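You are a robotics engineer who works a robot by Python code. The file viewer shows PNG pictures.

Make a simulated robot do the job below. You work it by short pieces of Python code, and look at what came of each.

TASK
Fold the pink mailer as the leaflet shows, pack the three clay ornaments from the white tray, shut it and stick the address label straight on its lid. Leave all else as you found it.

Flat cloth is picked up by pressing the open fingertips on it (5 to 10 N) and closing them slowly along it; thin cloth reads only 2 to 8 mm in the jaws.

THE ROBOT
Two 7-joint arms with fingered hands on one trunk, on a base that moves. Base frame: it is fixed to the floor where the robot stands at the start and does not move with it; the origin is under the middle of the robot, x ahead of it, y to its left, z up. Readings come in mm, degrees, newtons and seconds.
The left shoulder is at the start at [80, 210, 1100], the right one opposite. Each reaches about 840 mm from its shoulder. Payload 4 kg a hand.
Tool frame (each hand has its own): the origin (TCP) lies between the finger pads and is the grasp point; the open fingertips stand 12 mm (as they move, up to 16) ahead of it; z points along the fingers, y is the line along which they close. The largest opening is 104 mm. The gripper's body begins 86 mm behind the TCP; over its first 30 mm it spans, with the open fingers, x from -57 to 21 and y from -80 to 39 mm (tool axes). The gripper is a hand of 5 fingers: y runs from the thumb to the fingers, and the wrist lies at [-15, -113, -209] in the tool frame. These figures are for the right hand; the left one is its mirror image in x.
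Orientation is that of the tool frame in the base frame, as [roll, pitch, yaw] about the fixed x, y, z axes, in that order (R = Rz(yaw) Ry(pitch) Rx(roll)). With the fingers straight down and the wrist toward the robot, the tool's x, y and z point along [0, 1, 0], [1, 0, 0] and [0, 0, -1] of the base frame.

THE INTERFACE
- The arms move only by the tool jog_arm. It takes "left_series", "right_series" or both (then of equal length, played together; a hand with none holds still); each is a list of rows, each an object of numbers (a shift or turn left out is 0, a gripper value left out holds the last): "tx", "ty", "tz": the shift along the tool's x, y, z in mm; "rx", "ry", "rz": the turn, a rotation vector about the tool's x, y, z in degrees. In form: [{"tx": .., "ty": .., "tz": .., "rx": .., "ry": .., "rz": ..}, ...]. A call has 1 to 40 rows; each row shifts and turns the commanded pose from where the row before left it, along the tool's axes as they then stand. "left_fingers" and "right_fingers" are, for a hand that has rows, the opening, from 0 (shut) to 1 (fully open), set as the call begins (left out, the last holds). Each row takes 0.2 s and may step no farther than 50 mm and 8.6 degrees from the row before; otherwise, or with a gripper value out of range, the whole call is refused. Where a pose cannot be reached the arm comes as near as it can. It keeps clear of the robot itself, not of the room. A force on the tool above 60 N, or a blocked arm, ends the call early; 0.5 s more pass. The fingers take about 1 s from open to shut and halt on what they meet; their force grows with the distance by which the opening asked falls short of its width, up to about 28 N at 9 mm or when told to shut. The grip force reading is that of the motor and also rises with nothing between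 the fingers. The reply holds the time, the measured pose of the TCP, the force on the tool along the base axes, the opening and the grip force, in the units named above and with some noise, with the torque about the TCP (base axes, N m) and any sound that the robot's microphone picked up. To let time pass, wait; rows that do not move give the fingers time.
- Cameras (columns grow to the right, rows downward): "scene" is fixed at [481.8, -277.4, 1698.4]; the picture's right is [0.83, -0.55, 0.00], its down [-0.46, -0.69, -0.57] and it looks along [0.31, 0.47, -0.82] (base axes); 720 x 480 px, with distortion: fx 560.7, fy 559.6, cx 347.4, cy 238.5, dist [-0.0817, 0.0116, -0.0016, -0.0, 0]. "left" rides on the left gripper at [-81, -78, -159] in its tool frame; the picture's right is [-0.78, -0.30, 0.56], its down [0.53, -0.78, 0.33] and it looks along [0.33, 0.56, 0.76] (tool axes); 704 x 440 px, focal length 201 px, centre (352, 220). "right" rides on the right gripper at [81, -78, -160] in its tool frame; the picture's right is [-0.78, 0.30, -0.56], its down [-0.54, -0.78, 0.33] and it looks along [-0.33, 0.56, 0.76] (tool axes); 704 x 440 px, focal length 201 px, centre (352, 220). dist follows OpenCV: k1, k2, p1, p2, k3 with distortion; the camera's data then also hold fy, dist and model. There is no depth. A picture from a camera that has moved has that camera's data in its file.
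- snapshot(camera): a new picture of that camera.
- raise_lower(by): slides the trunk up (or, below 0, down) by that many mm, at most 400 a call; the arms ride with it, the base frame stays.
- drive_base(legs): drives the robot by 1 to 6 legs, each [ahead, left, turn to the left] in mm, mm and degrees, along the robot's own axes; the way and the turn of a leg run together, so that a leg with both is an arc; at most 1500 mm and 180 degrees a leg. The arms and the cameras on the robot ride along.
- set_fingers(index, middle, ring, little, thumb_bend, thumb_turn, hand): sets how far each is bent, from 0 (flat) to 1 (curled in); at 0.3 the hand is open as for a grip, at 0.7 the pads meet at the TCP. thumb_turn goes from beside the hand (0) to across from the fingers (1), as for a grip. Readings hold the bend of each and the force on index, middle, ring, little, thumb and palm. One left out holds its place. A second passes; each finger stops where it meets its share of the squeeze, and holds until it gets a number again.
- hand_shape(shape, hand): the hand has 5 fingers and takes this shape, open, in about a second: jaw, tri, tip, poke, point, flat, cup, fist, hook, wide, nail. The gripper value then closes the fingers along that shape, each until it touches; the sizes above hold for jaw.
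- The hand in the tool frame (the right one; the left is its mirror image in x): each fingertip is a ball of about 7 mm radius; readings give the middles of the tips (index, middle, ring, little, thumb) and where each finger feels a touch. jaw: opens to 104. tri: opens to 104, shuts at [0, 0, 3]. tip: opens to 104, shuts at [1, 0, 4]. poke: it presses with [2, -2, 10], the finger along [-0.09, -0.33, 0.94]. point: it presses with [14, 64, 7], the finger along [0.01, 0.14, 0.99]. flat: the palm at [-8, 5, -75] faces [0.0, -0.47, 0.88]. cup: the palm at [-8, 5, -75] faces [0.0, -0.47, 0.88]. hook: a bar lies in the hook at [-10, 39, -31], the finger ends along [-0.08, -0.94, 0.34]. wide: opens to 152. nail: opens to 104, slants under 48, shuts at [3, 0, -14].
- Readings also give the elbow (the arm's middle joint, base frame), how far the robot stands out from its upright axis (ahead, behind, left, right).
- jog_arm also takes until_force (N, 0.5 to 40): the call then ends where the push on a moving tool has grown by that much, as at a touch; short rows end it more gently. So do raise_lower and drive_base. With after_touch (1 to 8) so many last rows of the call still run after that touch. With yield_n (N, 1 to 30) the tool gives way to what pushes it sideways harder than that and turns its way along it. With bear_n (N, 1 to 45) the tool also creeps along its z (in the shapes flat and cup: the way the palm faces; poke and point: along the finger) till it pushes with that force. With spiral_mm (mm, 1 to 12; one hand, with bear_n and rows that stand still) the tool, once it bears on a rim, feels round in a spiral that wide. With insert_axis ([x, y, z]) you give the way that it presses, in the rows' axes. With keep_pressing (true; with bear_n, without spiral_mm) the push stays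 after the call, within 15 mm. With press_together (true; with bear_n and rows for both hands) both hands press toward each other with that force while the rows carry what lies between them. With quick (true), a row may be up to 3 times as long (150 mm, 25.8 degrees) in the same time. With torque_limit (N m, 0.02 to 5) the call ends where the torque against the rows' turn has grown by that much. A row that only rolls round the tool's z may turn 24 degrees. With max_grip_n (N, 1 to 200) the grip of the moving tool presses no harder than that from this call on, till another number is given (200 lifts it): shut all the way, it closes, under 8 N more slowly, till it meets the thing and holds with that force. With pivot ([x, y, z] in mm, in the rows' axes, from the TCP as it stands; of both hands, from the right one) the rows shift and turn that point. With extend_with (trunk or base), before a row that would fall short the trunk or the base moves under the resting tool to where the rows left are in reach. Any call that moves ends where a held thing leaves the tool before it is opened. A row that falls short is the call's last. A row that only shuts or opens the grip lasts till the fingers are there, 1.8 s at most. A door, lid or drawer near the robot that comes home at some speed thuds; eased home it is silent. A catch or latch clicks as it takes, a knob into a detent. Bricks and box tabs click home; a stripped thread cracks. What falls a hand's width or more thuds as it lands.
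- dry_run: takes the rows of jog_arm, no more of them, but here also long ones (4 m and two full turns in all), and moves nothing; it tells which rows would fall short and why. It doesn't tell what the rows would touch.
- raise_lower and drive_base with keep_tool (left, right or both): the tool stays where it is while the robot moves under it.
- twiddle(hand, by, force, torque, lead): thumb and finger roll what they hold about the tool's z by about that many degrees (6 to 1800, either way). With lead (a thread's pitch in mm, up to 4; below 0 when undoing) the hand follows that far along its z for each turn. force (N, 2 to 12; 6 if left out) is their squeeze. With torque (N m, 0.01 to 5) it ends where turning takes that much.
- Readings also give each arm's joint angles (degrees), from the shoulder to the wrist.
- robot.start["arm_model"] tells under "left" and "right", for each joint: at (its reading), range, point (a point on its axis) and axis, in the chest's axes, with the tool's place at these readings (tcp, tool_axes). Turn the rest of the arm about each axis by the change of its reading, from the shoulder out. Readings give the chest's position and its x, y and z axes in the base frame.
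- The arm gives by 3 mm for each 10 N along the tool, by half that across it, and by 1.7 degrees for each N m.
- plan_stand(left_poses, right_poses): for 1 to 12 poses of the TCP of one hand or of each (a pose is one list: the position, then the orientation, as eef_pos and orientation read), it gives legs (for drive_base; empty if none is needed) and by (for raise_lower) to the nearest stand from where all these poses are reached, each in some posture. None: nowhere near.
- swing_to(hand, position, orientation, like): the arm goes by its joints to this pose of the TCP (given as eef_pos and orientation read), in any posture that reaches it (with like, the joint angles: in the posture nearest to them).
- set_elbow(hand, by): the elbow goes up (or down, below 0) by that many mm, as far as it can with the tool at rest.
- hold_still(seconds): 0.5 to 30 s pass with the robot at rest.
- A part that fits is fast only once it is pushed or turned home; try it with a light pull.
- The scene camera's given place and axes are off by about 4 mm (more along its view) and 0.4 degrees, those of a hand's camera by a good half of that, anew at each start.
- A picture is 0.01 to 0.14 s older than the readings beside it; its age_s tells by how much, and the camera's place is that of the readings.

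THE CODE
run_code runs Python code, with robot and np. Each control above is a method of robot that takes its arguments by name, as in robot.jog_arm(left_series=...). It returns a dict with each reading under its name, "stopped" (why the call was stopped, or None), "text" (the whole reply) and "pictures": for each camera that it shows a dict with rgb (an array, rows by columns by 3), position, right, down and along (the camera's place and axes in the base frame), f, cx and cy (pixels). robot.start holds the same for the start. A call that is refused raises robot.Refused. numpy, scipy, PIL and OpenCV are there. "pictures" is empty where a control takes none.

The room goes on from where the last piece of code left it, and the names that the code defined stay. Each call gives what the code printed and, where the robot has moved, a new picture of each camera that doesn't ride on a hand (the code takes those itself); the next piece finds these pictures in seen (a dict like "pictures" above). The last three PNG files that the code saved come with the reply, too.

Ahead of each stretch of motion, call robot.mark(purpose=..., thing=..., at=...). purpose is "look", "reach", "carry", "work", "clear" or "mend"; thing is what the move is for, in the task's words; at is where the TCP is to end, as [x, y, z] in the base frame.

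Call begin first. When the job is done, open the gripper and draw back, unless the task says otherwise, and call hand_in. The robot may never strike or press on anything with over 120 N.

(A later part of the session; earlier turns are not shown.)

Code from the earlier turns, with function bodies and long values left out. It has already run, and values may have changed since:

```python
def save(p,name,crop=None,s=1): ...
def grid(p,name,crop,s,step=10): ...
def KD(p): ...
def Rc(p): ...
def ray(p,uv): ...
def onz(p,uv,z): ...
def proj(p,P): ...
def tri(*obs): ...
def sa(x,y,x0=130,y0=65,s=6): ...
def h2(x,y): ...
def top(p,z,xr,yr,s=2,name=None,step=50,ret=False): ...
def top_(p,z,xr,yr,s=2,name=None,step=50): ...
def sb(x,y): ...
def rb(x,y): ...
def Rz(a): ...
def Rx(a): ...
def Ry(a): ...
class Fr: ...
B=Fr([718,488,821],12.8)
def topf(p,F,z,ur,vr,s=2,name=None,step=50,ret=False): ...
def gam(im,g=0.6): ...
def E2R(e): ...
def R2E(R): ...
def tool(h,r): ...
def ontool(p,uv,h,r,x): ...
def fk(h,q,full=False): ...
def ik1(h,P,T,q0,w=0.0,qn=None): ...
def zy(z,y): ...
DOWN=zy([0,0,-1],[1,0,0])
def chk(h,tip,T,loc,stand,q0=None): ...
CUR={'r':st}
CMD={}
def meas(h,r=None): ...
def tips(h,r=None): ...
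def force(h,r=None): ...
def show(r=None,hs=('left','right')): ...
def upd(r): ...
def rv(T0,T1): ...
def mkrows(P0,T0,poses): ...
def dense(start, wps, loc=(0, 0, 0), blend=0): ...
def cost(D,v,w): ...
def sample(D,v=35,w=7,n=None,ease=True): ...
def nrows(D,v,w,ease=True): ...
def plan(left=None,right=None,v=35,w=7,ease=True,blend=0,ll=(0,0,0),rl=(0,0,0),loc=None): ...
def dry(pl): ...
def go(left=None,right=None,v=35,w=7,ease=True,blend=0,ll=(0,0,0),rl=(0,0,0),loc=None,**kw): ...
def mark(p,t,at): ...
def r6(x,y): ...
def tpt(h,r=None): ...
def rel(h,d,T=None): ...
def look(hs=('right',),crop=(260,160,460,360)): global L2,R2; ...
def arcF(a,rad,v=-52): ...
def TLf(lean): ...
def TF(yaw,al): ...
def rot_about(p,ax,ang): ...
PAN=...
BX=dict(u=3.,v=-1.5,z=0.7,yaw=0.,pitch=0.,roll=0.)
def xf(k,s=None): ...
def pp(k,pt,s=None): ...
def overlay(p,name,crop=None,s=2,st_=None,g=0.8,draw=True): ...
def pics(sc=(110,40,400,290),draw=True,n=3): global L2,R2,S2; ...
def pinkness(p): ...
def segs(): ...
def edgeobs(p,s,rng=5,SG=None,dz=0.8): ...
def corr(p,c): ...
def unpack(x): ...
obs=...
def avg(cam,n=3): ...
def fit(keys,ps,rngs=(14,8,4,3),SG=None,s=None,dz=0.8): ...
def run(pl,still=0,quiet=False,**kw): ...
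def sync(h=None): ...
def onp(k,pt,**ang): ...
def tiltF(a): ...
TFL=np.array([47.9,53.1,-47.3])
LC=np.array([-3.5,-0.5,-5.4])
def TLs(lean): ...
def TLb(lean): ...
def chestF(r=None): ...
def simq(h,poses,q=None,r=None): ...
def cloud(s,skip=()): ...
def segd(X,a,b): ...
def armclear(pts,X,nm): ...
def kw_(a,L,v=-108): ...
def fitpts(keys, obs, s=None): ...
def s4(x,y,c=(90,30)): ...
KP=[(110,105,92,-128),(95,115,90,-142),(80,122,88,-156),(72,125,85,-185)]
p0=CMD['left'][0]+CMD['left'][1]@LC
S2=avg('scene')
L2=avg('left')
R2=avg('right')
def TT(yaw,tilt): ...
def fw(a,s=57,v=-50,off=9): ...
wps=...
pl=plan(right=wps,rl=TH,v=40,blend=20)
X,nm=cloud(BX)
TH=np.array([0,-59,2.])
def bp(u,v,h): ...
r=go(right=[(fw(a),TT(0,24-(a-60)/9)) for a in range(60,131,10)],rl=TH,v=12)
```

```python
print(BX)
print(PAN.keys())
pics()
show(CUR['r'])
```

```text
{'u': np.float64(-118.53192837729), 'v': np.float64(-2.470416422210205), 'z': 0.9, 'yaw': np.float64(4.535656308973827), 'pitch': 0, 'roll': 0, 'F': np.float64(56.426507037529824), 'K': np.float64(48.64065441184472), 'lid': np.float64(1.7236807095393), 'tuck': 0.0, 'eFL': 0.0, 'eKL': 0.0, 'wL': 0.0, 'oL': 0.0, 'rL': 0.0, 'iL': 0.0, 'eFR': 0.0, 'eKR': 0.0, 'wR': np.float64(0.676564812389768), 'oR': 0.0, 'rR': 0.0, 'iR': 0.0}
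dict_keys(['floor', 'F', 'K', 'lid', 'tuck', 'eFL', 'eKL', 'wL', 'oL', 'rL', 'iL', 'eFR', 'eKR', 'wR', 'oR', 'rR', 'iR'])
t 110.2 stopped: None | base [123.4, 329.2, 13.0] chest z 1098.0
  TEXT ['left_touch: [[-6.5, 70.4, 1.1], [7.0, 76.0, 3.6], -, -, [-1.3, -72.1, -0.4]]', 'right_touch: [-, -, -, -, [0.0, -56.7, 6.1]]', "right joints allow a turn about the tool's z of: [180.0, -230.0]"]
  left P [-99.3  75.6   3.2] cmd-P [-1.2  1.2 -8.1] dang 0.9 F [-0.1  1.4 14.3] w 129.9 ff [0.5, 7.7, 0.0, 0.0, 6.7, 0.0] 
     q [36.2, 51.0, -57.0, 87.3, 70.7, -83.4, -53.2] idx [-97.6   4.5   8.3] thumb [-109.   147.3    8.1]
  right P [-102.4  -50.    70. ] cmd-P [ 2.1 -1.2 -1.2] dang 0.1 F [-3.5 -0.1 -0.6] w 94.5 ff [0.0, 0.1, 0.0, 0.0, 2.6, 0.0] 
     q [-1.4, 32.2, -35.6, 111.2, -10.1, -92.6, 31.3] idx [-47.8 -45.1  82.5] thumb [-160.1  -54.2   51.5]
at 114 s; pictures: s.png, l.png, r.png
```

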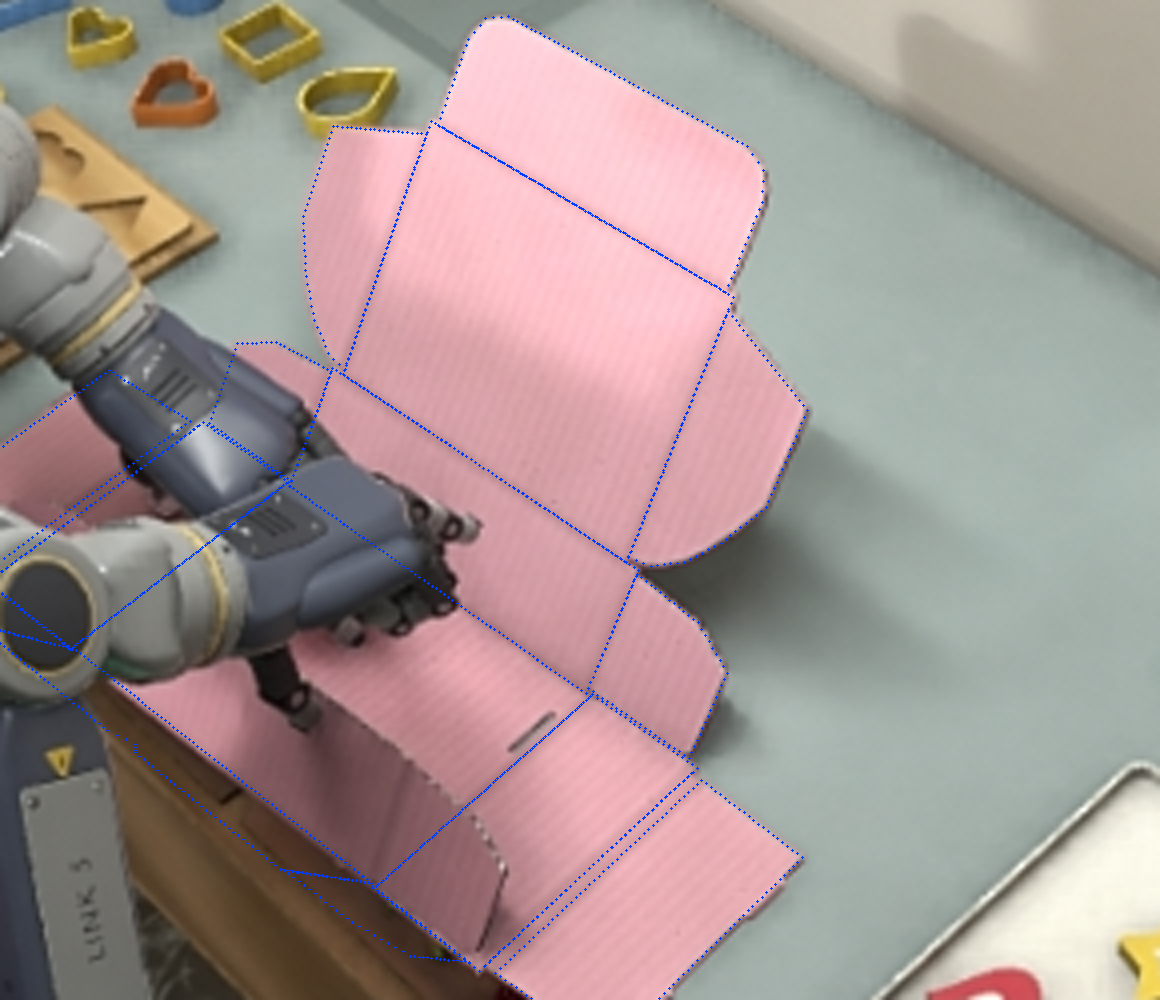

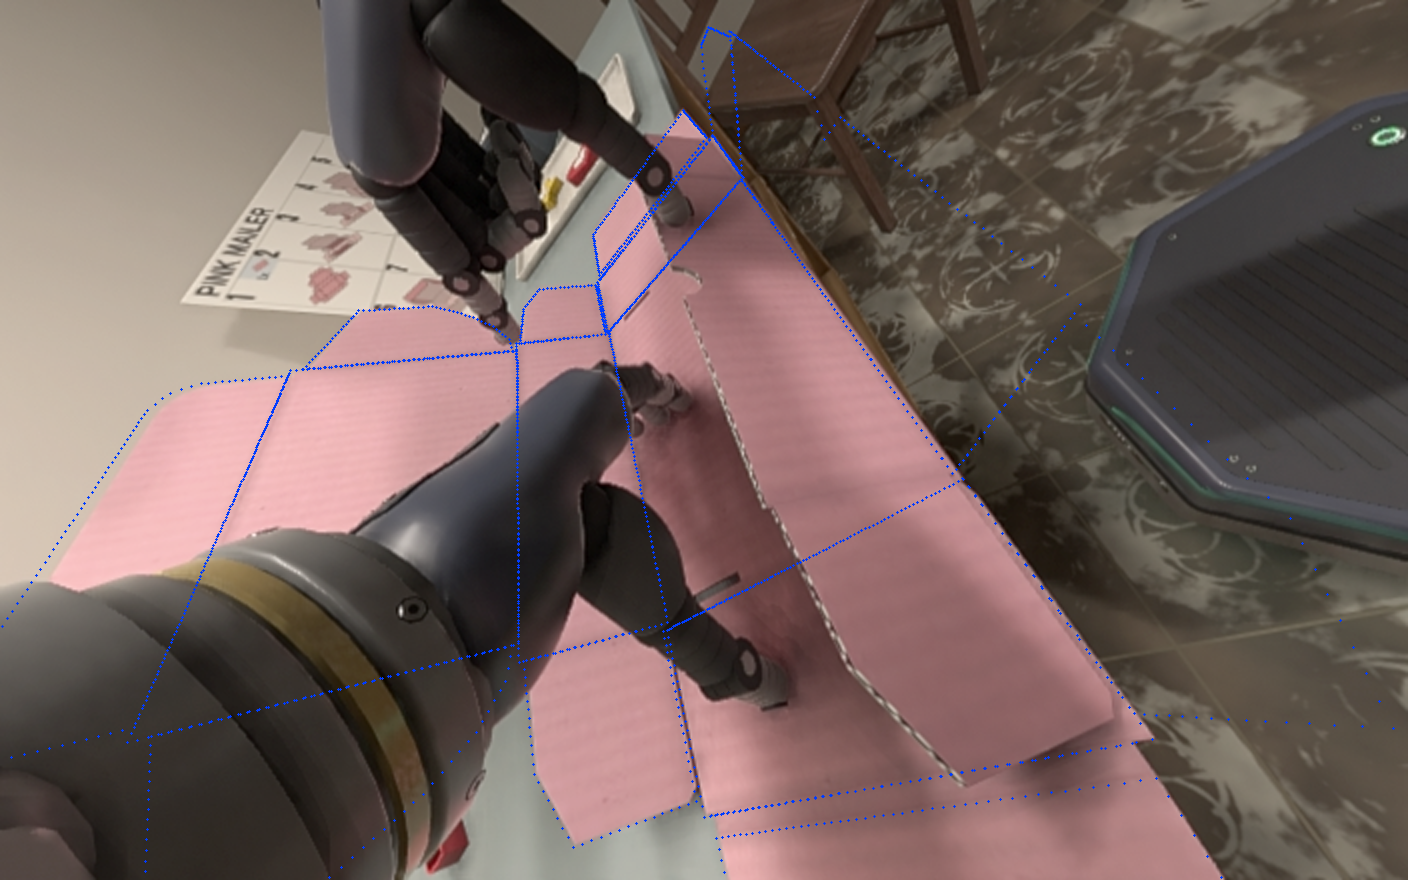

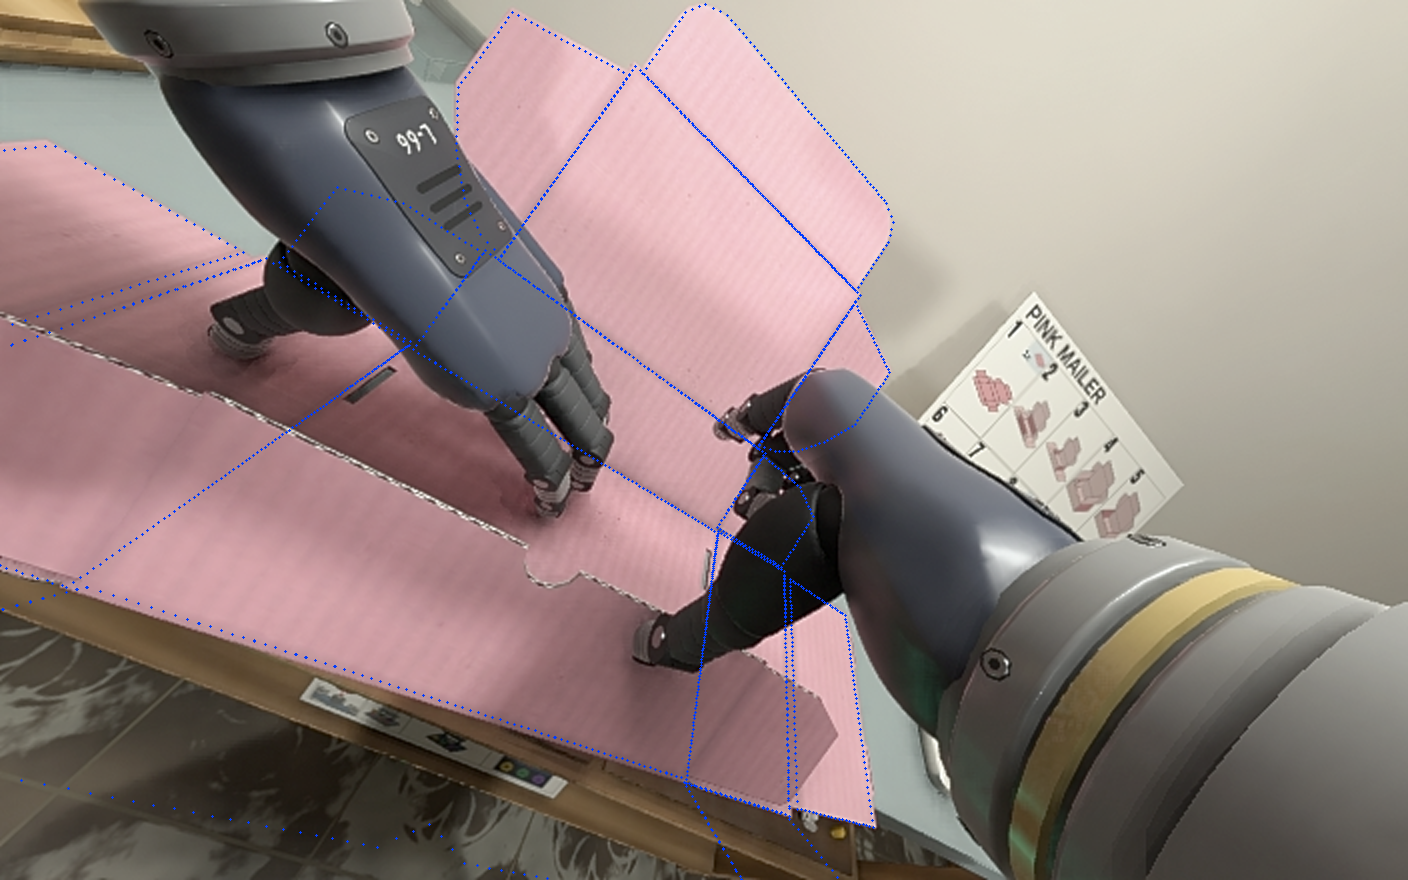

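```python
print(PAN['F'])
BX['F']=125
obs=[(L2,h2((700,340)),'F',((-140.5,20),(-140.5,100))),(L2,h2((750,470)),'F',((-140.5,20),(-140.5,100))),(R2,h2((300,440)),'F',((-140.5,20),(-140.5,100))),(R2,h2((500,534)),'F',((-140.5,20),(-140.5,100)))]
fitpts(['F'],obs)
def fangle():
    # wall angle from thumb centre
    t=tips('right')[4]; d=Rz(-BX['yaw'])@(t-[BX['u'],BX['v'],0.9]); x=d[0]+71.5; z=d[2]
    r=np.hypot(x,z); return 180-np.degrees(np.arctan2(z,x))+np.degrees(np.arcsin(8/r)), r
print(fangle())
mark('work','pink mailer: crease the front wall',fw(148))
for a in (137,143,148):
    r=go(right=[(fw(a),TT(0,16))],rl=TH,v=10,still=2,quiet=True)
    print(a,fangle(),force('right'),r['right_finger forces'],force('left'),r['stopped'], r.get('sound'))
    if np.linalg.norm(force('right'))>17: break
R3=avg('right',2);L3=avg('left',2); overlay(L3,'l.png',draw=False); overlay(R3,'r.png',draw=False)
```

```text
('floor', (-71.5, 0, 0), (0, 1, 0), [(-71.5, -110), (-140.5, -110), (-140.5, -10), (-131, 0), (-140.5, 10), (-140.5, 110), (-71.5, 110)])
Traceback (most recent call last):
  File "code50", line 3, in <module>
    obs=[(L2,h2((700,340)),'F',((-140.5,20),(-140.5,100))),(L2,h2((750,470)),'F',((-140.5,20),(-140.5,100))),(R2,h2((300,440)),'F',((-140.5,20),(-140.5,100))),(R2,h2((500,534)),'F',((-140.5,20),(-140.5,100)))]
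             ~~^^^^^^^^^^^
TypeError: h2() missing 1 required positional argument: 'y'
at 114 s; pictures: none, as the robot has not moved
```

```python
obs=[(L2,h2(700,340),'F',((-140.5,20),(-140.5,100))),(L2,h2(750,470),'F',((-140.5,20),(-140.5,100))),(R2,h2(300,440),'F',((-140.5,20),(-140.5,100))),(R2,h2(500,534),'F',((-140.5,20),(-140.5,100)))]
fitpts(['F'],obs)
def fangle():
    t=tips('right')[4]; d=Rz(-BX['yaw'])@(t-[BX['u'],BX['v'],0.9]); x=d[0]+71.5; z=d[2]
    r=np.hypot(x,z); return round(180-np.degrees(np.arctan2(z,x))+np.degrees(np.arcsin(8/r)),1), round(r,1)
print(fangle())
mark('work','pink mailer: crease the front wall',fw(148))
for a in (137,143,148):
    r=go(right=[(fw(a),TT(0,16))],rl=TH,v=10,still=2,quiet=True)
    print(a,fangle(),force('right'),r['right_finger forces'],force('left'),r['stopped'], r.get('sound'))
    if np.linalg.norm(force('right'))>17: break
R3=avg('right',2);L3=avg('left',2); overlay(L3,'l.png',draw=False); overlay(R3,'r.png',draw=False)
```

```text
fitpts {'F': 124.9} res [-0.1  0.2 -0.6  0.6]
(np.float64(125.2), np.float64(56.9))
137 (np.float64(131.6), np.float64(59.4)) [-1.3 -0.9  1.9] [0.1, 0.0, 0.0, 0.0, 2.6, 0.0] [-0.2  0.8 14.1] None None
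143 (np.float64(137.3), np.float64(58.9)) [-3.5 -0.3  3.3] [0.0, 0.1, 0.0, 0.1, 4.8, 0.0] [-0.8 -1.1 15.2] None None
148 (np.float64(141.6), np.float64(59.8)) [-4.7  0.1  7.5] [0.0, 0.0, 0.0, 0.1, 9.4, 0.0] [ 0.1 -0.  14.7] None None
at 118 s; pictures: scene, l.png, r.png
```

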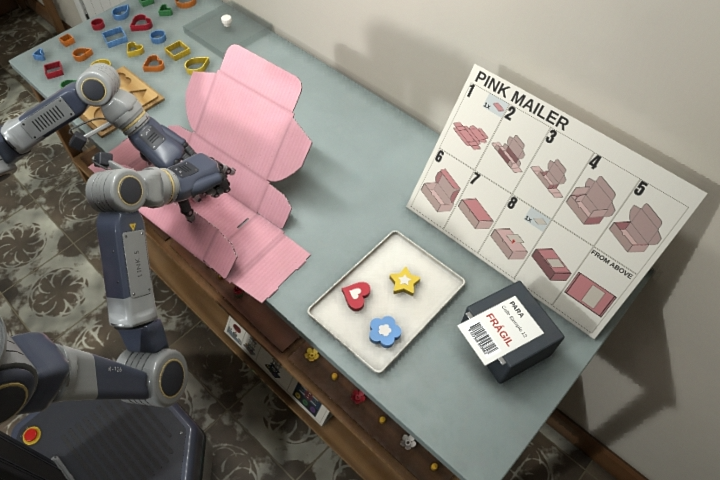

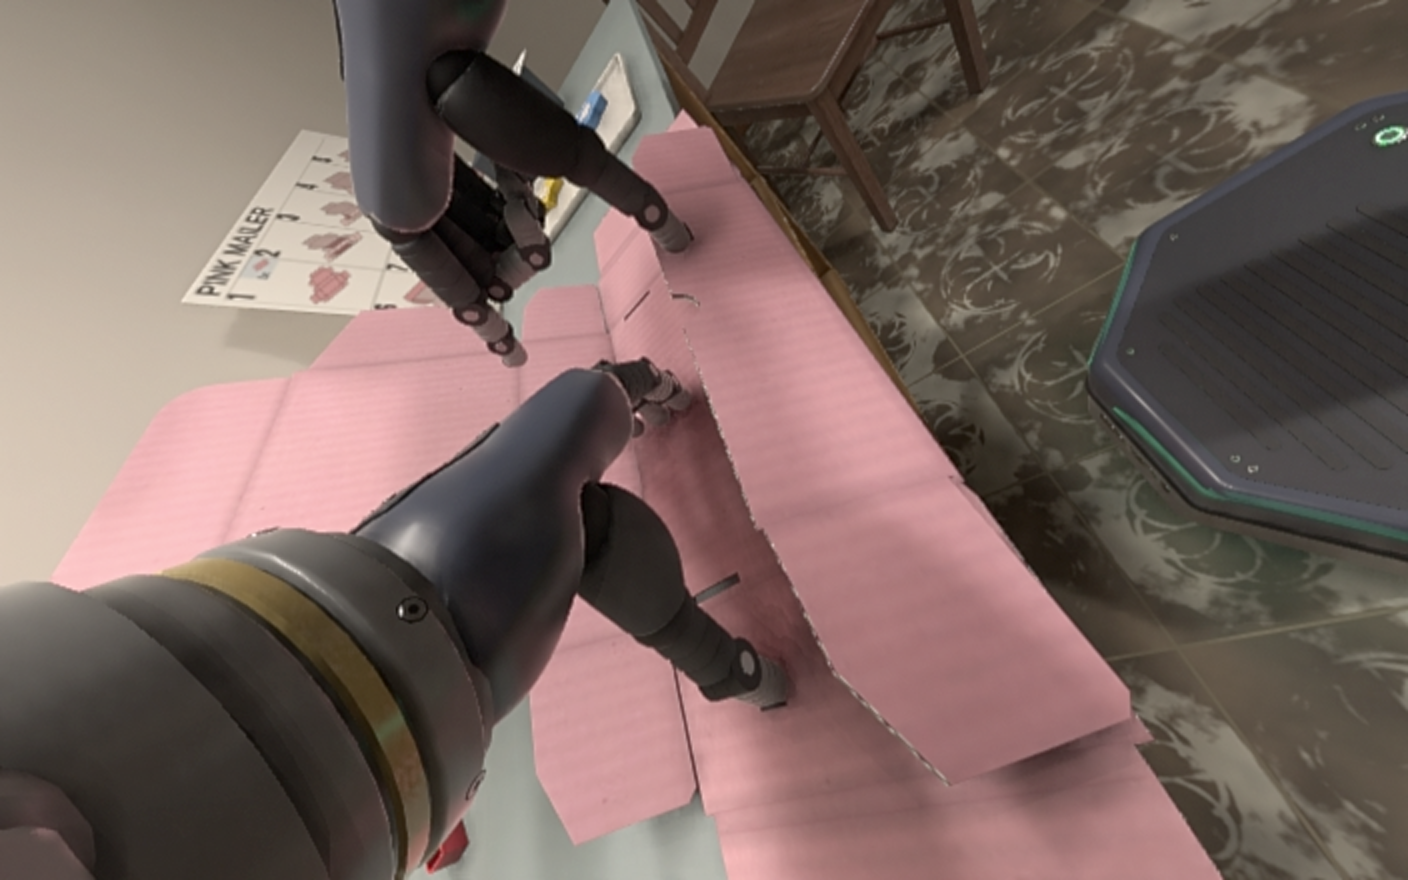

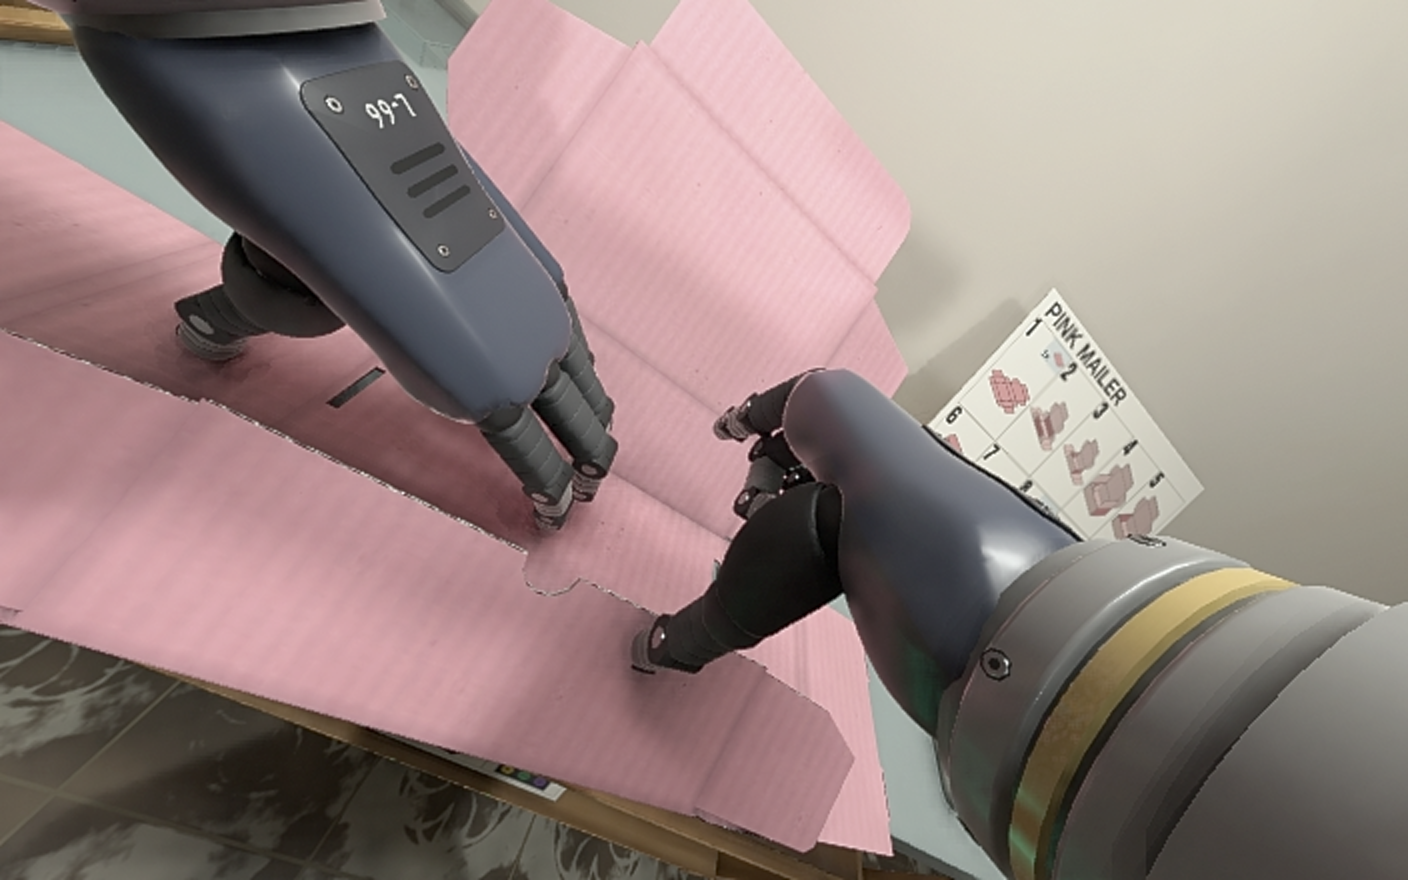

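```python
def edgefit(p,k,a,b,key,lo,hi,step=0.25):
    # brightness of cut edge (whitish/dark texture) along the projected edge vs angle: use local contrast
    g=p['rgb'].astype(float); sat=g[...,0]-g[...,1]
    out=[]
    for x in np.arange(lo,hi,step):
        pts=onp(k,np.linspace(a,b,60),**{key:x}); q=proj(p,B.w(pts))
        from scipy.ndimage import map_coordinates
        out.append((map_coordinates(sat,[q[:,1],q[:,0]],order=1).mean(),x))
    return min(out)
print(edgefit(L3,'F',(-140.5,15),(-140.5,105),'F',125,155), edgefit(R3,'F',(-140.5,15),(-140.5,105),'F',125,155))
for a in (154,):
    r=go(right=[(fw(a),TT(0,16))],rl=TH,v=10,still=2,quiet=True)
    print(a,fangle(),force('right'),r['right_finger forces'],force('left'),r['stopped'], r.get('sound'))
R3=avg('right',2);L3=avg('left',2)
print(edgefit(L3,'F',(-140.5,15),(-140.5,105),'F',125,155), edgefit(R3,'F',(-140.5,15),(-140.5,105),'F',125,155))
overlay(L3,'l.png',draw=False)
```

```text
(np.float64(34.57186558497738), np.float64(154.75)) (np.float64(21.534584582041244), np.float64(138.0))
154 (np.float64(141.9), np.float64(58.5)) [-7.4 -1.5 11.5] [0.1, 0.0, 0.0, 0.0, 13.9, 0.1] [ 1.1  0.4 14.1] None None
(np.float64(36.02241413134269), np.float64(152.75)) (np.float64(21.94246515380157), np.float64(138.75))
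at 121 s; pictures: scene, l.png
```

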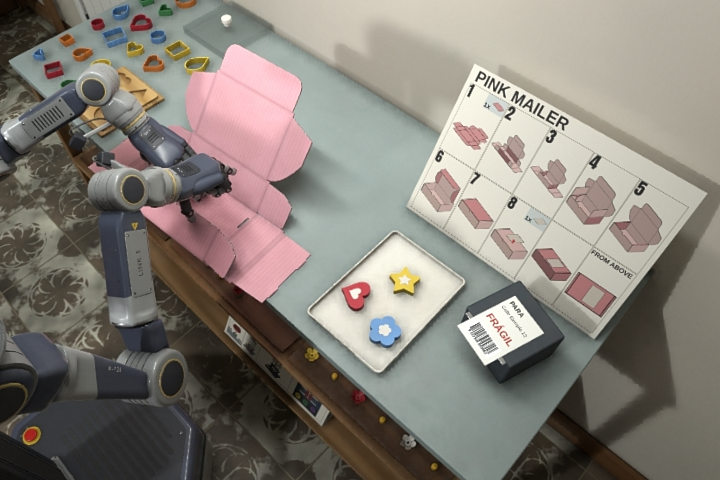

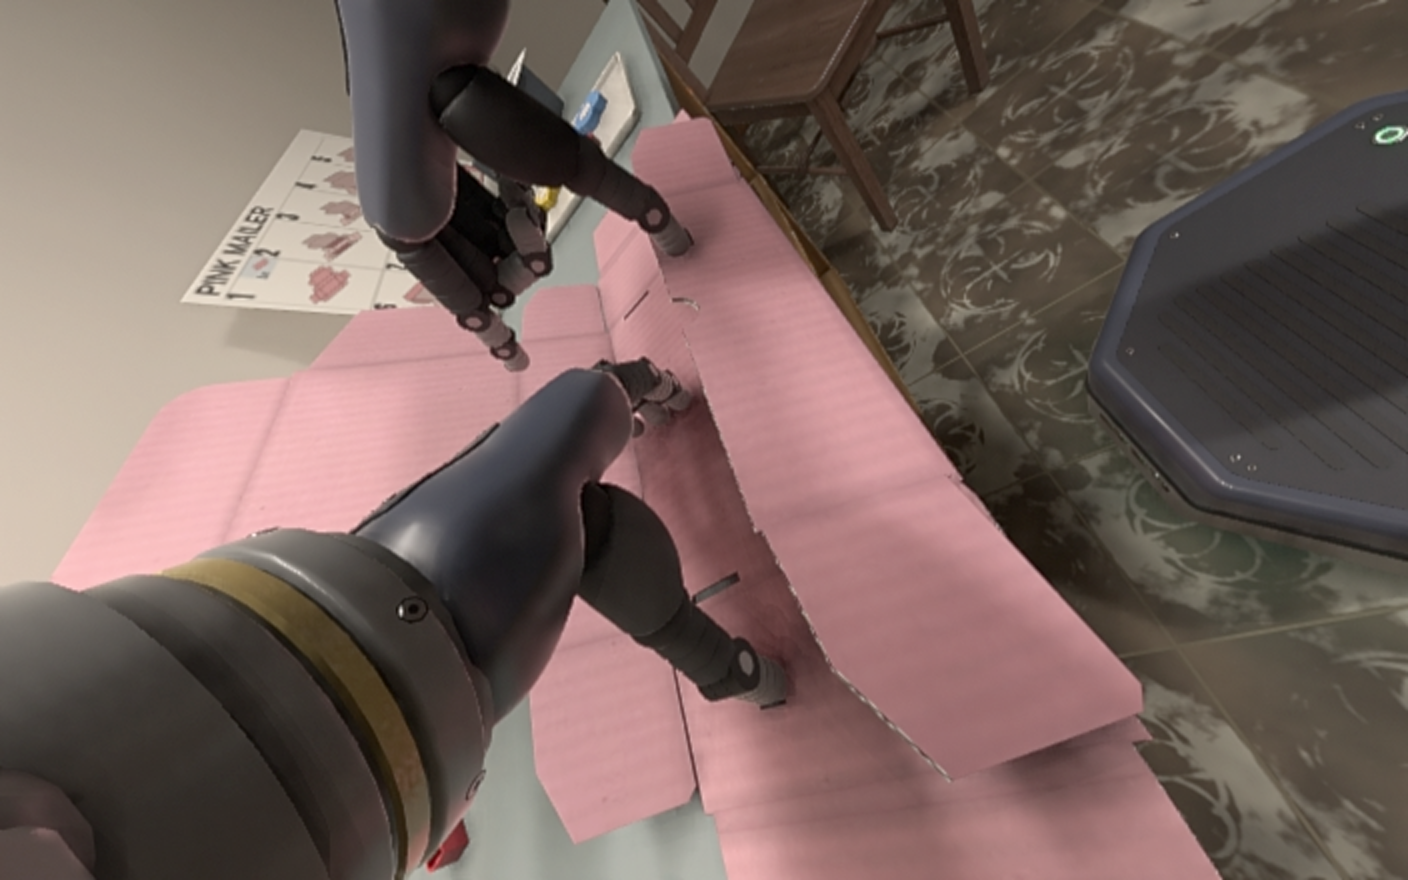

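```python
mark('clear','pink mailer: let the front wall come back',fw(66))
r=go(right=[(fw(a),TT(0,16)) for a in (140,130,120,110,100,90,82,74,66)],rl=TH,v=8,quiet=True)
print(fangle(),force('right'),r['right_finger forces'],force('left'))
R2=avg('right',3);L2=avg('left',3);S2=avg('scene',3)
e=edgefit(R2,'F',(-140.5,15),(-140.5,105),'F',55,110); print(e); BX['F']=e[1]
overlay(L2,'l.png'); overlay(R2,'r.png'); overlay(S2,'s.png',(110,40,400,290),4,g=1)
```

```text
(np.float64(63.9), np.float64(58.3)) [-0.1  0.1 -0.2] [0.0, 0.0, 0.0, 0.0, 0.1, 0.1] [-1.5  0.3 15.9]
(np.float64(0.09247204358315608), np.float64(81.0))
at 124 s; pictures: scene, l.png, r.png, s.png
```

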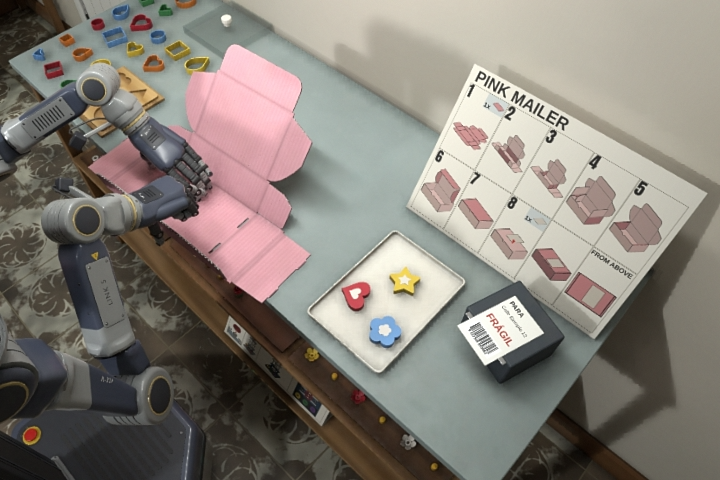

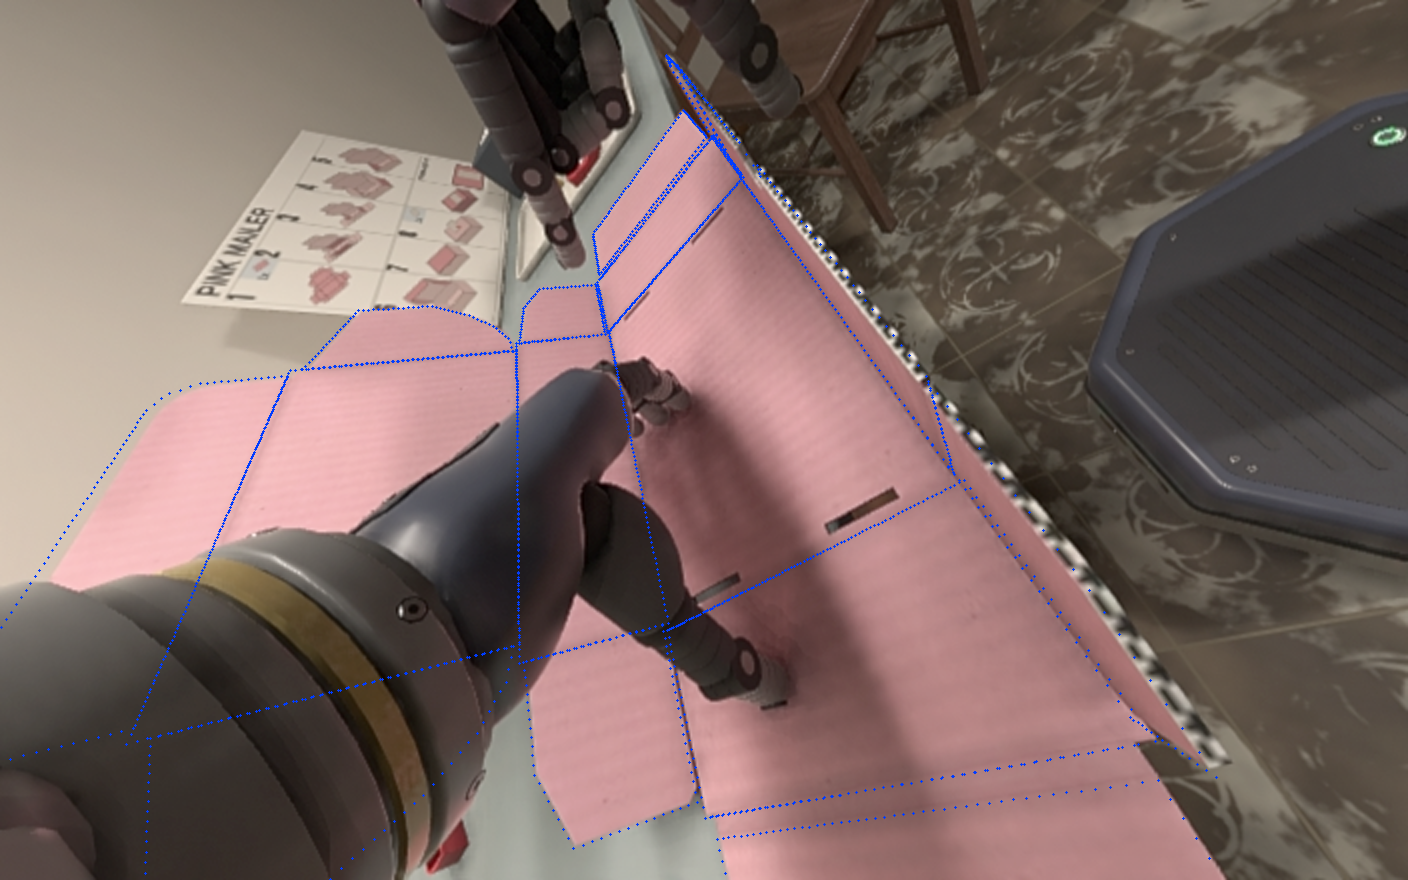

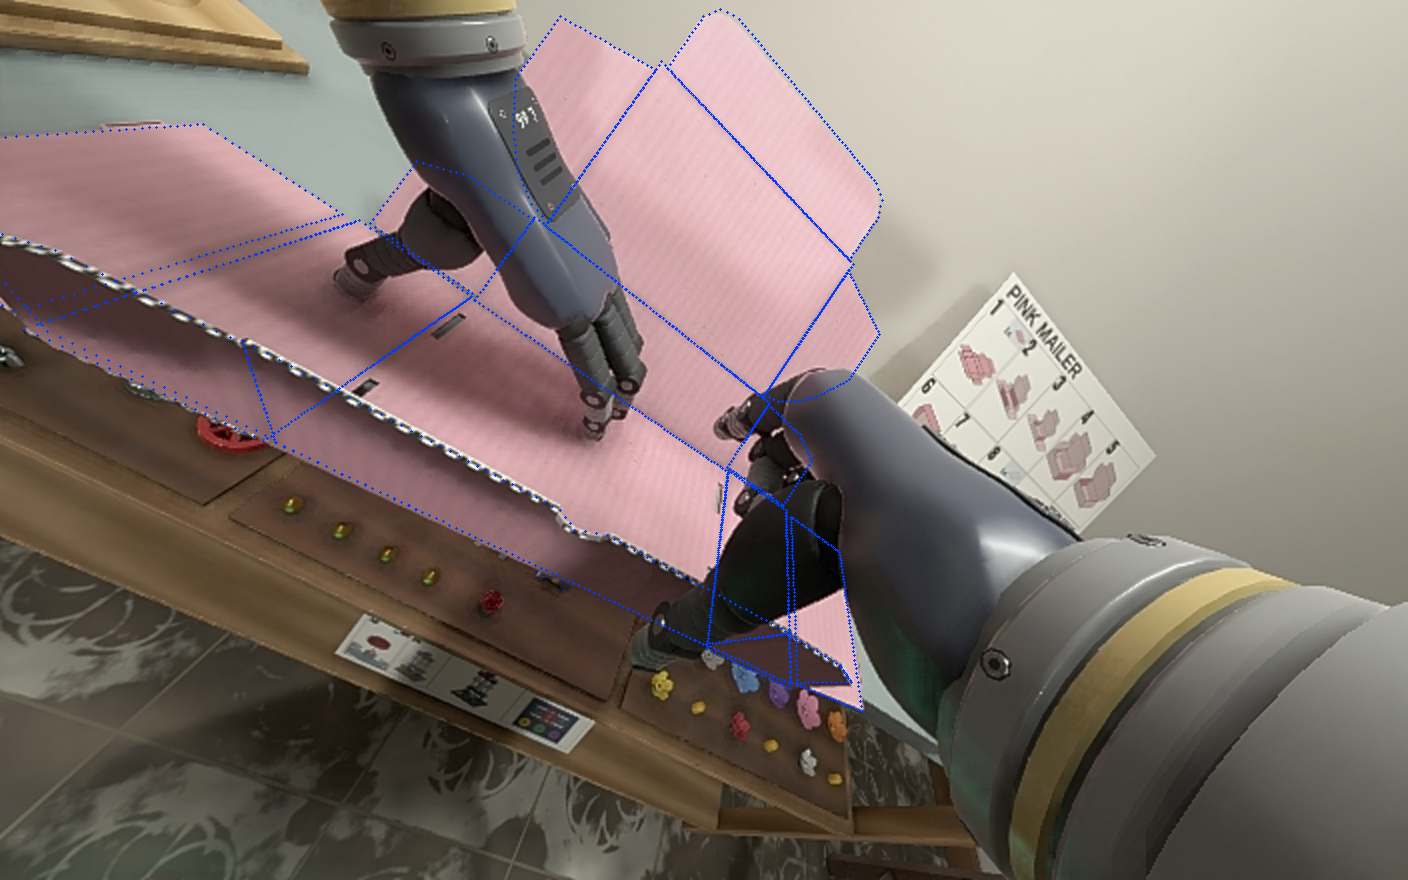

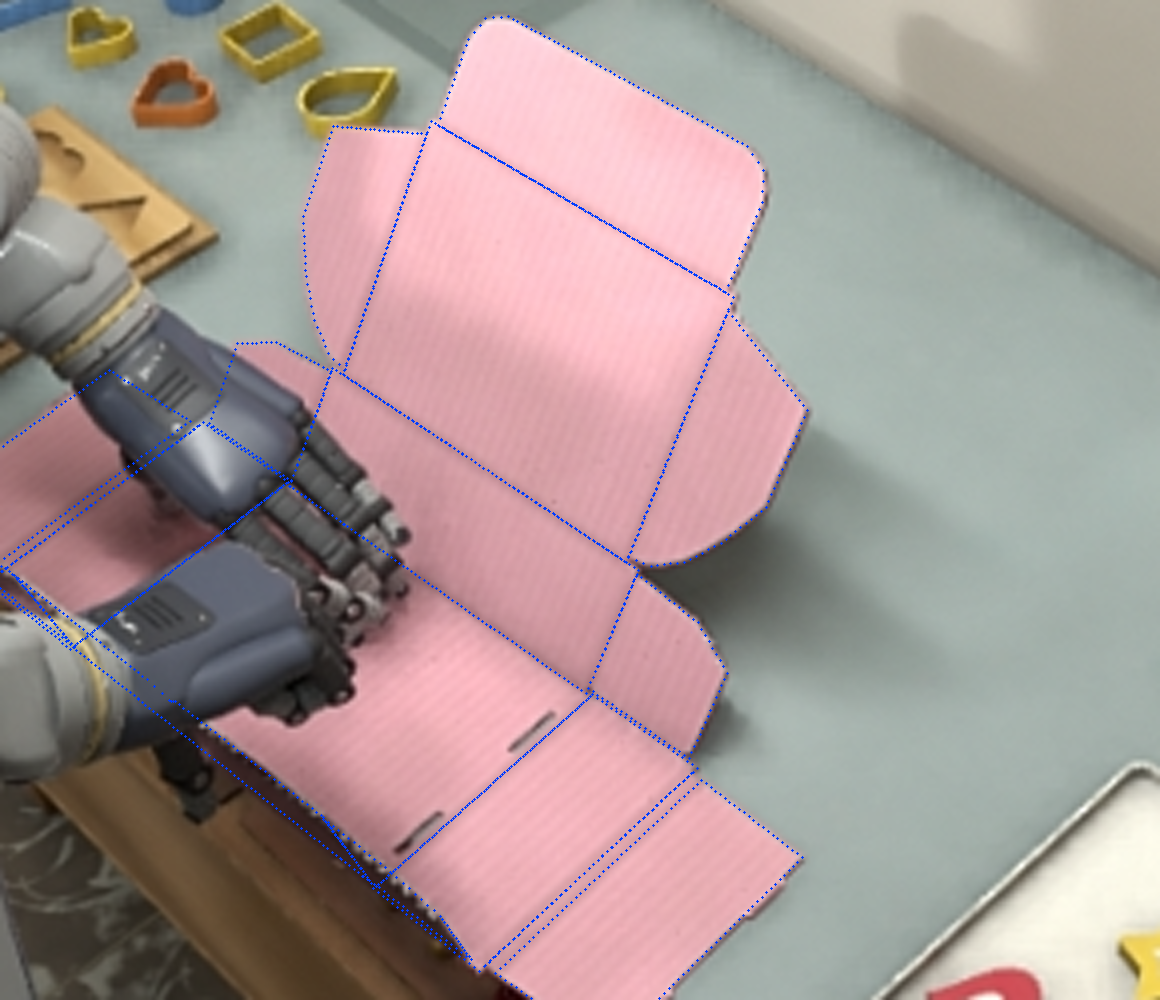

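```python
def TR(roll,yaw=0,h='right',pitch=0):
    sg=1 if h=='right' else -1
    return Rz(BX['yaw']+sg*yaw)@Rx(sg*roll)@Ry(-pitch)@DOWN
def caps_tip():
    return [('th1',(0,-59,2),(0,-58,-22),7.5),('th2',(0,-58,-22),(2,-48,-52),10),('th3',(2,-48,-52),(3,-35,-85),19),
      ('ix1',(0,57,3),(3,58,-20),7.5),('ix2',(3,58,-20),(8,35,-75),10),
      ('cur',(-10,25,-38),(-42,18,-52),11),('cur2',(-10,-4,-46),(-36,-8,-61),8),('kn',(8,27,-80),(-45,25,-90),13),
      ('b1',(3,15,-95),(3,-60,-110),20),('b2',(-38,15,-100),(-38,-60,-115),20),('b3',(-15,-50,-125),(-15,-113,-209),42)]
def handclear(P,T,X,nm,caps=None,h='right',skip=('th1',),top=3):
    caps=caps or caps_tip(); o=[]; M=np.array([1 if h=='right' else -1,1,1.])
    for n,a,b,rad in caps:
        A=P+T@(np.array(a)*M); Bb=P+T@(np.array(b)*M)
        d=segd(X,A,Bb)-rad; i=d.argmin(); 
        if n not in skip: o.append((d[i],n,nm[i]))
        o.append((min(A[2],Bb[2])-rad,n,'tab'))
    o.sort(); return ' '.join('%s-%s %d'%(n,k,d) for d,n,k in o[:top])
def check(h,wps,loc,states,caps=None,skip=('th1',),q=None):
    poses=[(np.array(p,float)-T@np.array(loc,float),T) for p,T in wps]
    # interpolate from current pose for continuity
    out=[]; cur=CMD[h]; 
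    for (P,T),st_ in zip(poses,states):
        D=dense(cur,[(P,T)]); D=D[::15]+[D[-1]]
        res=simq(h,D,q); q,e,pts=res[-1]; cur=(P,T)
        s=dict(BX); s.update(st_); X,nm=cloud(s)
        print((P+T@np.array(loc,float)).round(0),q.round(0),'e%.0f'%e,'|',handclear(P,T,X,nm,caps,h,skip),'|',armclear(pts,X,nm))
    return q
KP=[(40,150,-122,60,0),(60,150,-120,60,0),(80,150,-118,58,0),(100,140,-115,52,0),(118,110,-108,45,0),(130,75,-98,38,0),(140,60,-92,35,0)]
wps=[(kw_(a,L,v),TR(ro,y)) for a,L,v,ro,y in KP]
pre=[(fw(66)+[0,-10,50],TT(0,16)),(bp(-10,-190,130),TR(35)),(bp(170,-205,100),TR(60))]
q=check('right',pre+wps,TH,[{}]*3+[dict(K=max(a-2,49),lid=3) for a,*_ in KP])
print('ears')
def ep(k,phi,r=50,s=42,off=9,**kw):
    sg=1 if k[2]=='L' else -1; su=1 if k[1]=='K' else -1
    return onp(k,(su*(71.5+s),sg*(110+r),-off),**{k:phi},**kw)
EP=[(-10,55,0),(30,55,-10),(60,50,-20),(90,45,-30),(120,40,-40),(139,40,-40)]
q=check('right',[(ep('eKR',f,K=82),TR(ro,y)) for f,ro,y in EP],TH,[dict(K=82,eKR=max(f,0)) for f,*_ in EP],q=q)
EP=[(-10,35,-20),(30,35,-20),(60,35,-20),(90,38,-25),(120,40,-30),(139,40,-30)]
q=check('right',[(ep('eFR',f,K=82),TR(ro,y)) for f,ro,y in EP],TH,[dict(K=82,eKR=82,eFR=max(f,0)) for f,*_ in EP],q=q)
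```

```text
[-217.  -70.   99.] [  -3.   36.  -36.  123.  -10. -109.   31.] e0 | th2-F 50 th3-F 69 cur2-F 85 | up 142 eFR, elb 134 eFR, fore 140 eFR, wr 143 F
[-113. -193.  130.] [  16.   46.   -2.   92.   41. -102.   16.] e0 | ix1-wR 56 ix2-wR 68 cur-wR 104 | up 132 iR, elb 124 iR, fore 131 eFR, wr 187 eFR
[  67. -193.  100.] [ 14.  73.   9.  18.  56. -72. -10.] e0 | th2-wR 53 th3-wR 69 cur-tab 79 | up 129 eFR, elb 121 eFR, fore 152 iR, wr 141 wR
[  83. -109.   90.] [  6.  72.   9.  18.  56. -64.  -7.] e0 | th3-wR 9 th2-wR 18 b1-wR 36 | up 102 eFR, elb 94 eFR, fore 114 eFR, wr 55 wR
[  45. -110.  126.] [  5.  63.   7.  42.  53. -73.   6.] e0 | th3-wR -13 th2-wR -5 b3-wR 35 | up 84 eFR, elb 76 eFR, fore 95 eFR, wr 59 wR
[  -3. -112.  147.] [  5.  56.   5.  62.  50. -80.  16.] e0 | th3-wR -4 th2-wR -1 b3-wR 34 | up 87 eFR, elb 79 eFR, fore 89 eFR, wr 55 wR
[ -54. -113.  140.] [  6.  49.   3.  78.  46. -87.  21.] e0 | th2-wR 2 th3-wR 7 b3-wR 30 | up 104 eFR, elb 96 eFR, fore 90 eFR, wr 48 wR
[ -82. -108.  102.] [  6.  42.  -0.  86.  41. -87.  20.] e0 | th2-wR 7 th3-wR 17 b3-wR 29 | up 127 eFR, elb 119 eFR, fore 74 wR, wr 35 wR
[-81. -98.  64.] [  4.  39.  -4.  86.  35. -84.  18.] e0 | th2-wR 10 th3-wR 25 b3-wR 36 | up 135 eFR, elb 127 eFR, fore 45 wR, wr 36 wR
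[-80. -92.  46.] [  3.  38.  -6.  86.  32. -82.  18.] e0 | th2-K 12 th3-wR 29 ix1-tab 38 | up 140 eFR, elb 132 eFR, fore 34 wR, wr 48 wR
ears
[ -12. -152.   40.] [ 11.  47.   2.  57.  55. -75.   2.] e0 | th2-eKR 7 th3-eKR 22 cur-tab 25 | up 121 eFR, elb 113 eFR, fore 74 iR, wr 74 iR
[ -46. -155.   45.] [ 12.  35.   2.  78.  49. -73.  14.] e0 | th2-eKR 5 th3-eKR 25 cur-tab 30 | up 162 eFR, elb 154 eFR, fore 81 iR, wr 77 iR
[ -68. -142.   48.] [  9.  28.   0.  93.  35. -72.  28.] e0 | th2-eKR 11 th3-eKR 30 cur-tab 39 | up 192 eFR, elb 184 eFR, fore 86 eFR, wr 86 eFR
[ -81. -119.   49.] [  3.  24.  -3. 103.  16. -72.  44.] e0 | th2-eKR 14 th3-eKR 33 kn-wR 36 | up 207 eFR, elb 199 eFR, fore 83 eFR, wr 63 eFR
[-81. -93.  49.] [ -4.  24.  -7. 105.  -2. -77.  60.] e0 | th2-eKR 15 kn-wR 20 ix2-wR 22 | up 201 eFR, elb 193 eFR, fore 76 eFR, wr 53 eFR
[-74. -77.  48.] [ -6.  26.  -8. 103.  -4. -77.  63.] e0 | kn-wR 5 ix2-wR 7 b1-wR 12 | up 194 eFR, elb 186 eFR, fore 69 eFR, wr 53 eFR
[-201. -167.   40.] [ 12.  13.  -1. 122.  24. -90.  27.] e0 | th2-eFR 9 th3-eFR 19 ix1-iR 30 | up 265 oR, elb 257 oR, fore 156 eFR, wr 95 eFR
[-167. -165.   45.] [ 11.  19.  -2. 115.  23. -89.  28.] e0 | th2-eFR 8 th3-eFR 23 ix1-iR 36 | up 234 oR, elb 226 oR, fore 155 eFR, wr 99 eFR
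[-147. -148.   48.] [  8.  22.  -3. 111.  21. -87.  31.] e0 | th2-eFR 11 th3-eFR 28 ix1-rR 39 | up 218 oR, elb 210 oR, fore 145 F, wr 99 eFR
[-138. -123.   50.] [  4.  20.  -4. 112.  16. -83.  40.] e0 | th2-eFR 12 th3-eFR 30 ix2-wR 36 | up 224 oR, elb 216 oR, fore 131 F, wr 90 F
[-142.  -97.   50.] [  0.  17.  -7. 115.   8. -80.  49.] e0 | th2-eFR 9 th3-eFR 24 ix2-wR 28 | up 238 oR, elb 230 oR, fore 119 F, wr 68 F
[-151.  -83.   49.] [ -2.  16.  -8. 116.   6. -80.  52.] e0 | th2-eFR 5 ix1-eKR 15 th3-eFR 18 | up 244 oR, elb 236 oR, fore 117 F, wr 60 F
at 124 s; pictures: none, as the robot has not moved
```

```python
KP=[(43,132,-130,70,0),(60,145,-130,70,0),(80,150,-128,66,0),(100,140,-122,56,0),(118,110,-110,46,0),(130,75,-98,38,0),(138,60,-92,35,0)]
wps=[(kw_(a,L,v),TR(ro,y)) for a,L,v,ro,y in KP]
pre=[(bp(-10,-190,125),TR(35)),(kw_(41,128,-195),TR(68))]
q=check('right',pre+wps,TH,[{}]*2+[dict(K=max(a-2,49),lid=3) for a,*_ in KP])
TLf=Rz(BX['yaw']-44)@DOWN
p0=CMD['left'][0]
mark('reach','pink mailer: left flap to hold, back wall to crease',kw_(43,132,-130)-TR(70)@TH)
r=go(left=[(p0+[0,5,32],None)],right=[(fw(66)+[5,-15,48],TT(0,14))],rl=TH,v=22,quiet=True)
r=go(left=[(bp(15,150,40),Rz(BX['yaw']-66)@DOWN),(bp(17,226,24),TLf)],right=pre+wps[:1],rl=TH,v=35,blend=25,left_fingers=0.34)
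print(r['left_fingertips']); print([ (Rz(-BX['yaw'])@(t-[BX['u'],BX['v'],0])).round(1) for t in tips('left')])
pics()
```

```text
[-113. -193.  125.] [  19.   46.   -6.   92.   43. -100.   17.] e0 | ix1-wR 54 ix2-wR 66 cur-wR 102 | up 139 iR, elb 131 iR, fore 137 eFR, wr 183 eFR
[  70. -183.   78.] [ 15.  76.   9.   2.  66. -68. -20.] e0 | cur-tab 48 th2-wR 50 kn-tab 57 | up 144 eFR, elb 136 eFR, fore 147 iR, wr 130 iR
[  65. -118.   84.] [  8.  66.   9.  22.  66. -67.  -8.] e0 | th3-wR 10 th2-wR 12 b1-wR 50 | up 95 eFR, elb 87 eFR, fore 96 eFR, wr 71 wR
[  43. -120.  122.] [  8.  61.   7.  39.  63. -71.   3.] e0 | th2-wR -4 th3-wR 0 cur2-wR 47 | up 90 eFR, elb 82 eFR, fore 91 eFR, wr 72 wR
[  -2. -122.  147.] [  8.  54.   4.  59.  59. -78.  15.] e0 | th2-wR -1 th3-wR 2 b3-wR 47 | up 97 eFR, elb 89 eFR, fore 91 eFR, wr 67 wR
[ -53. -120.  140.] [  9.  48.   0.  77.  52. -84.  21.] e0 | th2-wR 2 th3-wR 6 b3-wR 38 | up 115 eFR, elb 107 eFR, fore 96 eFR, wr 55 wR
[ -82. -110.  102.] [  9.  42.  -5.  86.  44. -86.  21.] e0 | th2-wR 7 th3-wR 17 b3-wR 31 | up 134 eFR, elb 126 eFR, fore 78 wR, wr 37 wR
[-81. -98.  64.] [  7.  39.  -9.  86.  37. -83.  20.] e0 | th2-wR 10 th3-wR 25 b3-wR 36 | up 140 eFR, elb 132 eFR, fore 47 wR, wr 36 wR
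[-78. -92.  48.] [  6.  39. -10.  85.  34. -81.  20.] e0 | th2-K 12 th3-wR 29 ix1-tab 39 | up 141 eFR, elb 133 eFR, fore 36 wR, wr 45 wR
t 130.0 stopped: None | base [123.4, 329.2, 13.0] chest z 1099.0
  TEXT ["left joints allow a turn about the tool's z of: [160.0, -80.0]", "right joints allow a turn about the tool's z of: [60.0, -20.0]"]
  left P [-119.1  223.1   23.9] cmd-P [-0.3  1.   0.1] dang 0.3 F [ 0.5 -0.3 -0.4] w 50.3 ff [0.1, 0.1, 0.1, 0.1, 0.0, 0.0] 
     q [58.1, 45.3, -53.1, 100.0, 59.2, -88.9, -23.5] idx [-98.  197.3  20.1] thumb [-144.2  244.3   20.8]
  right P [ 123.3 -113.1   86.7] cmd-P [ 1.  -2.4 -1.7] dang 0.3 F [-0.8  1.1  0.3] w 101.5 ff [0.0, 0.0, 0.1, 0.0, 0.0, 0.0] 
     q [6.3, 64.2, 14.0, 25.9, 60.4, -68.8, -6.9] idx [ 180.4 -105.4   85.5] thumb [  65.  -115.9   86.3]
[[-6.4, 32.7, 4.0], [11.0, 33.0, 3.8], [26.5, 34.2, 0.3], [42.6, 35.6, -11.5], [0.3, -32.8, 2.9]]
[array([ 36.3, 197.6,  20.1]), array([ 48.6, 209.8,  20.3]), array([ 60.2, 220.2,  23.8]), array([ 72.4, 230.8,  35.6]), array([ -6.1, 248. ,  20.8])]
at 130 s; pictures: scene, s.png, l.png, r.png
```

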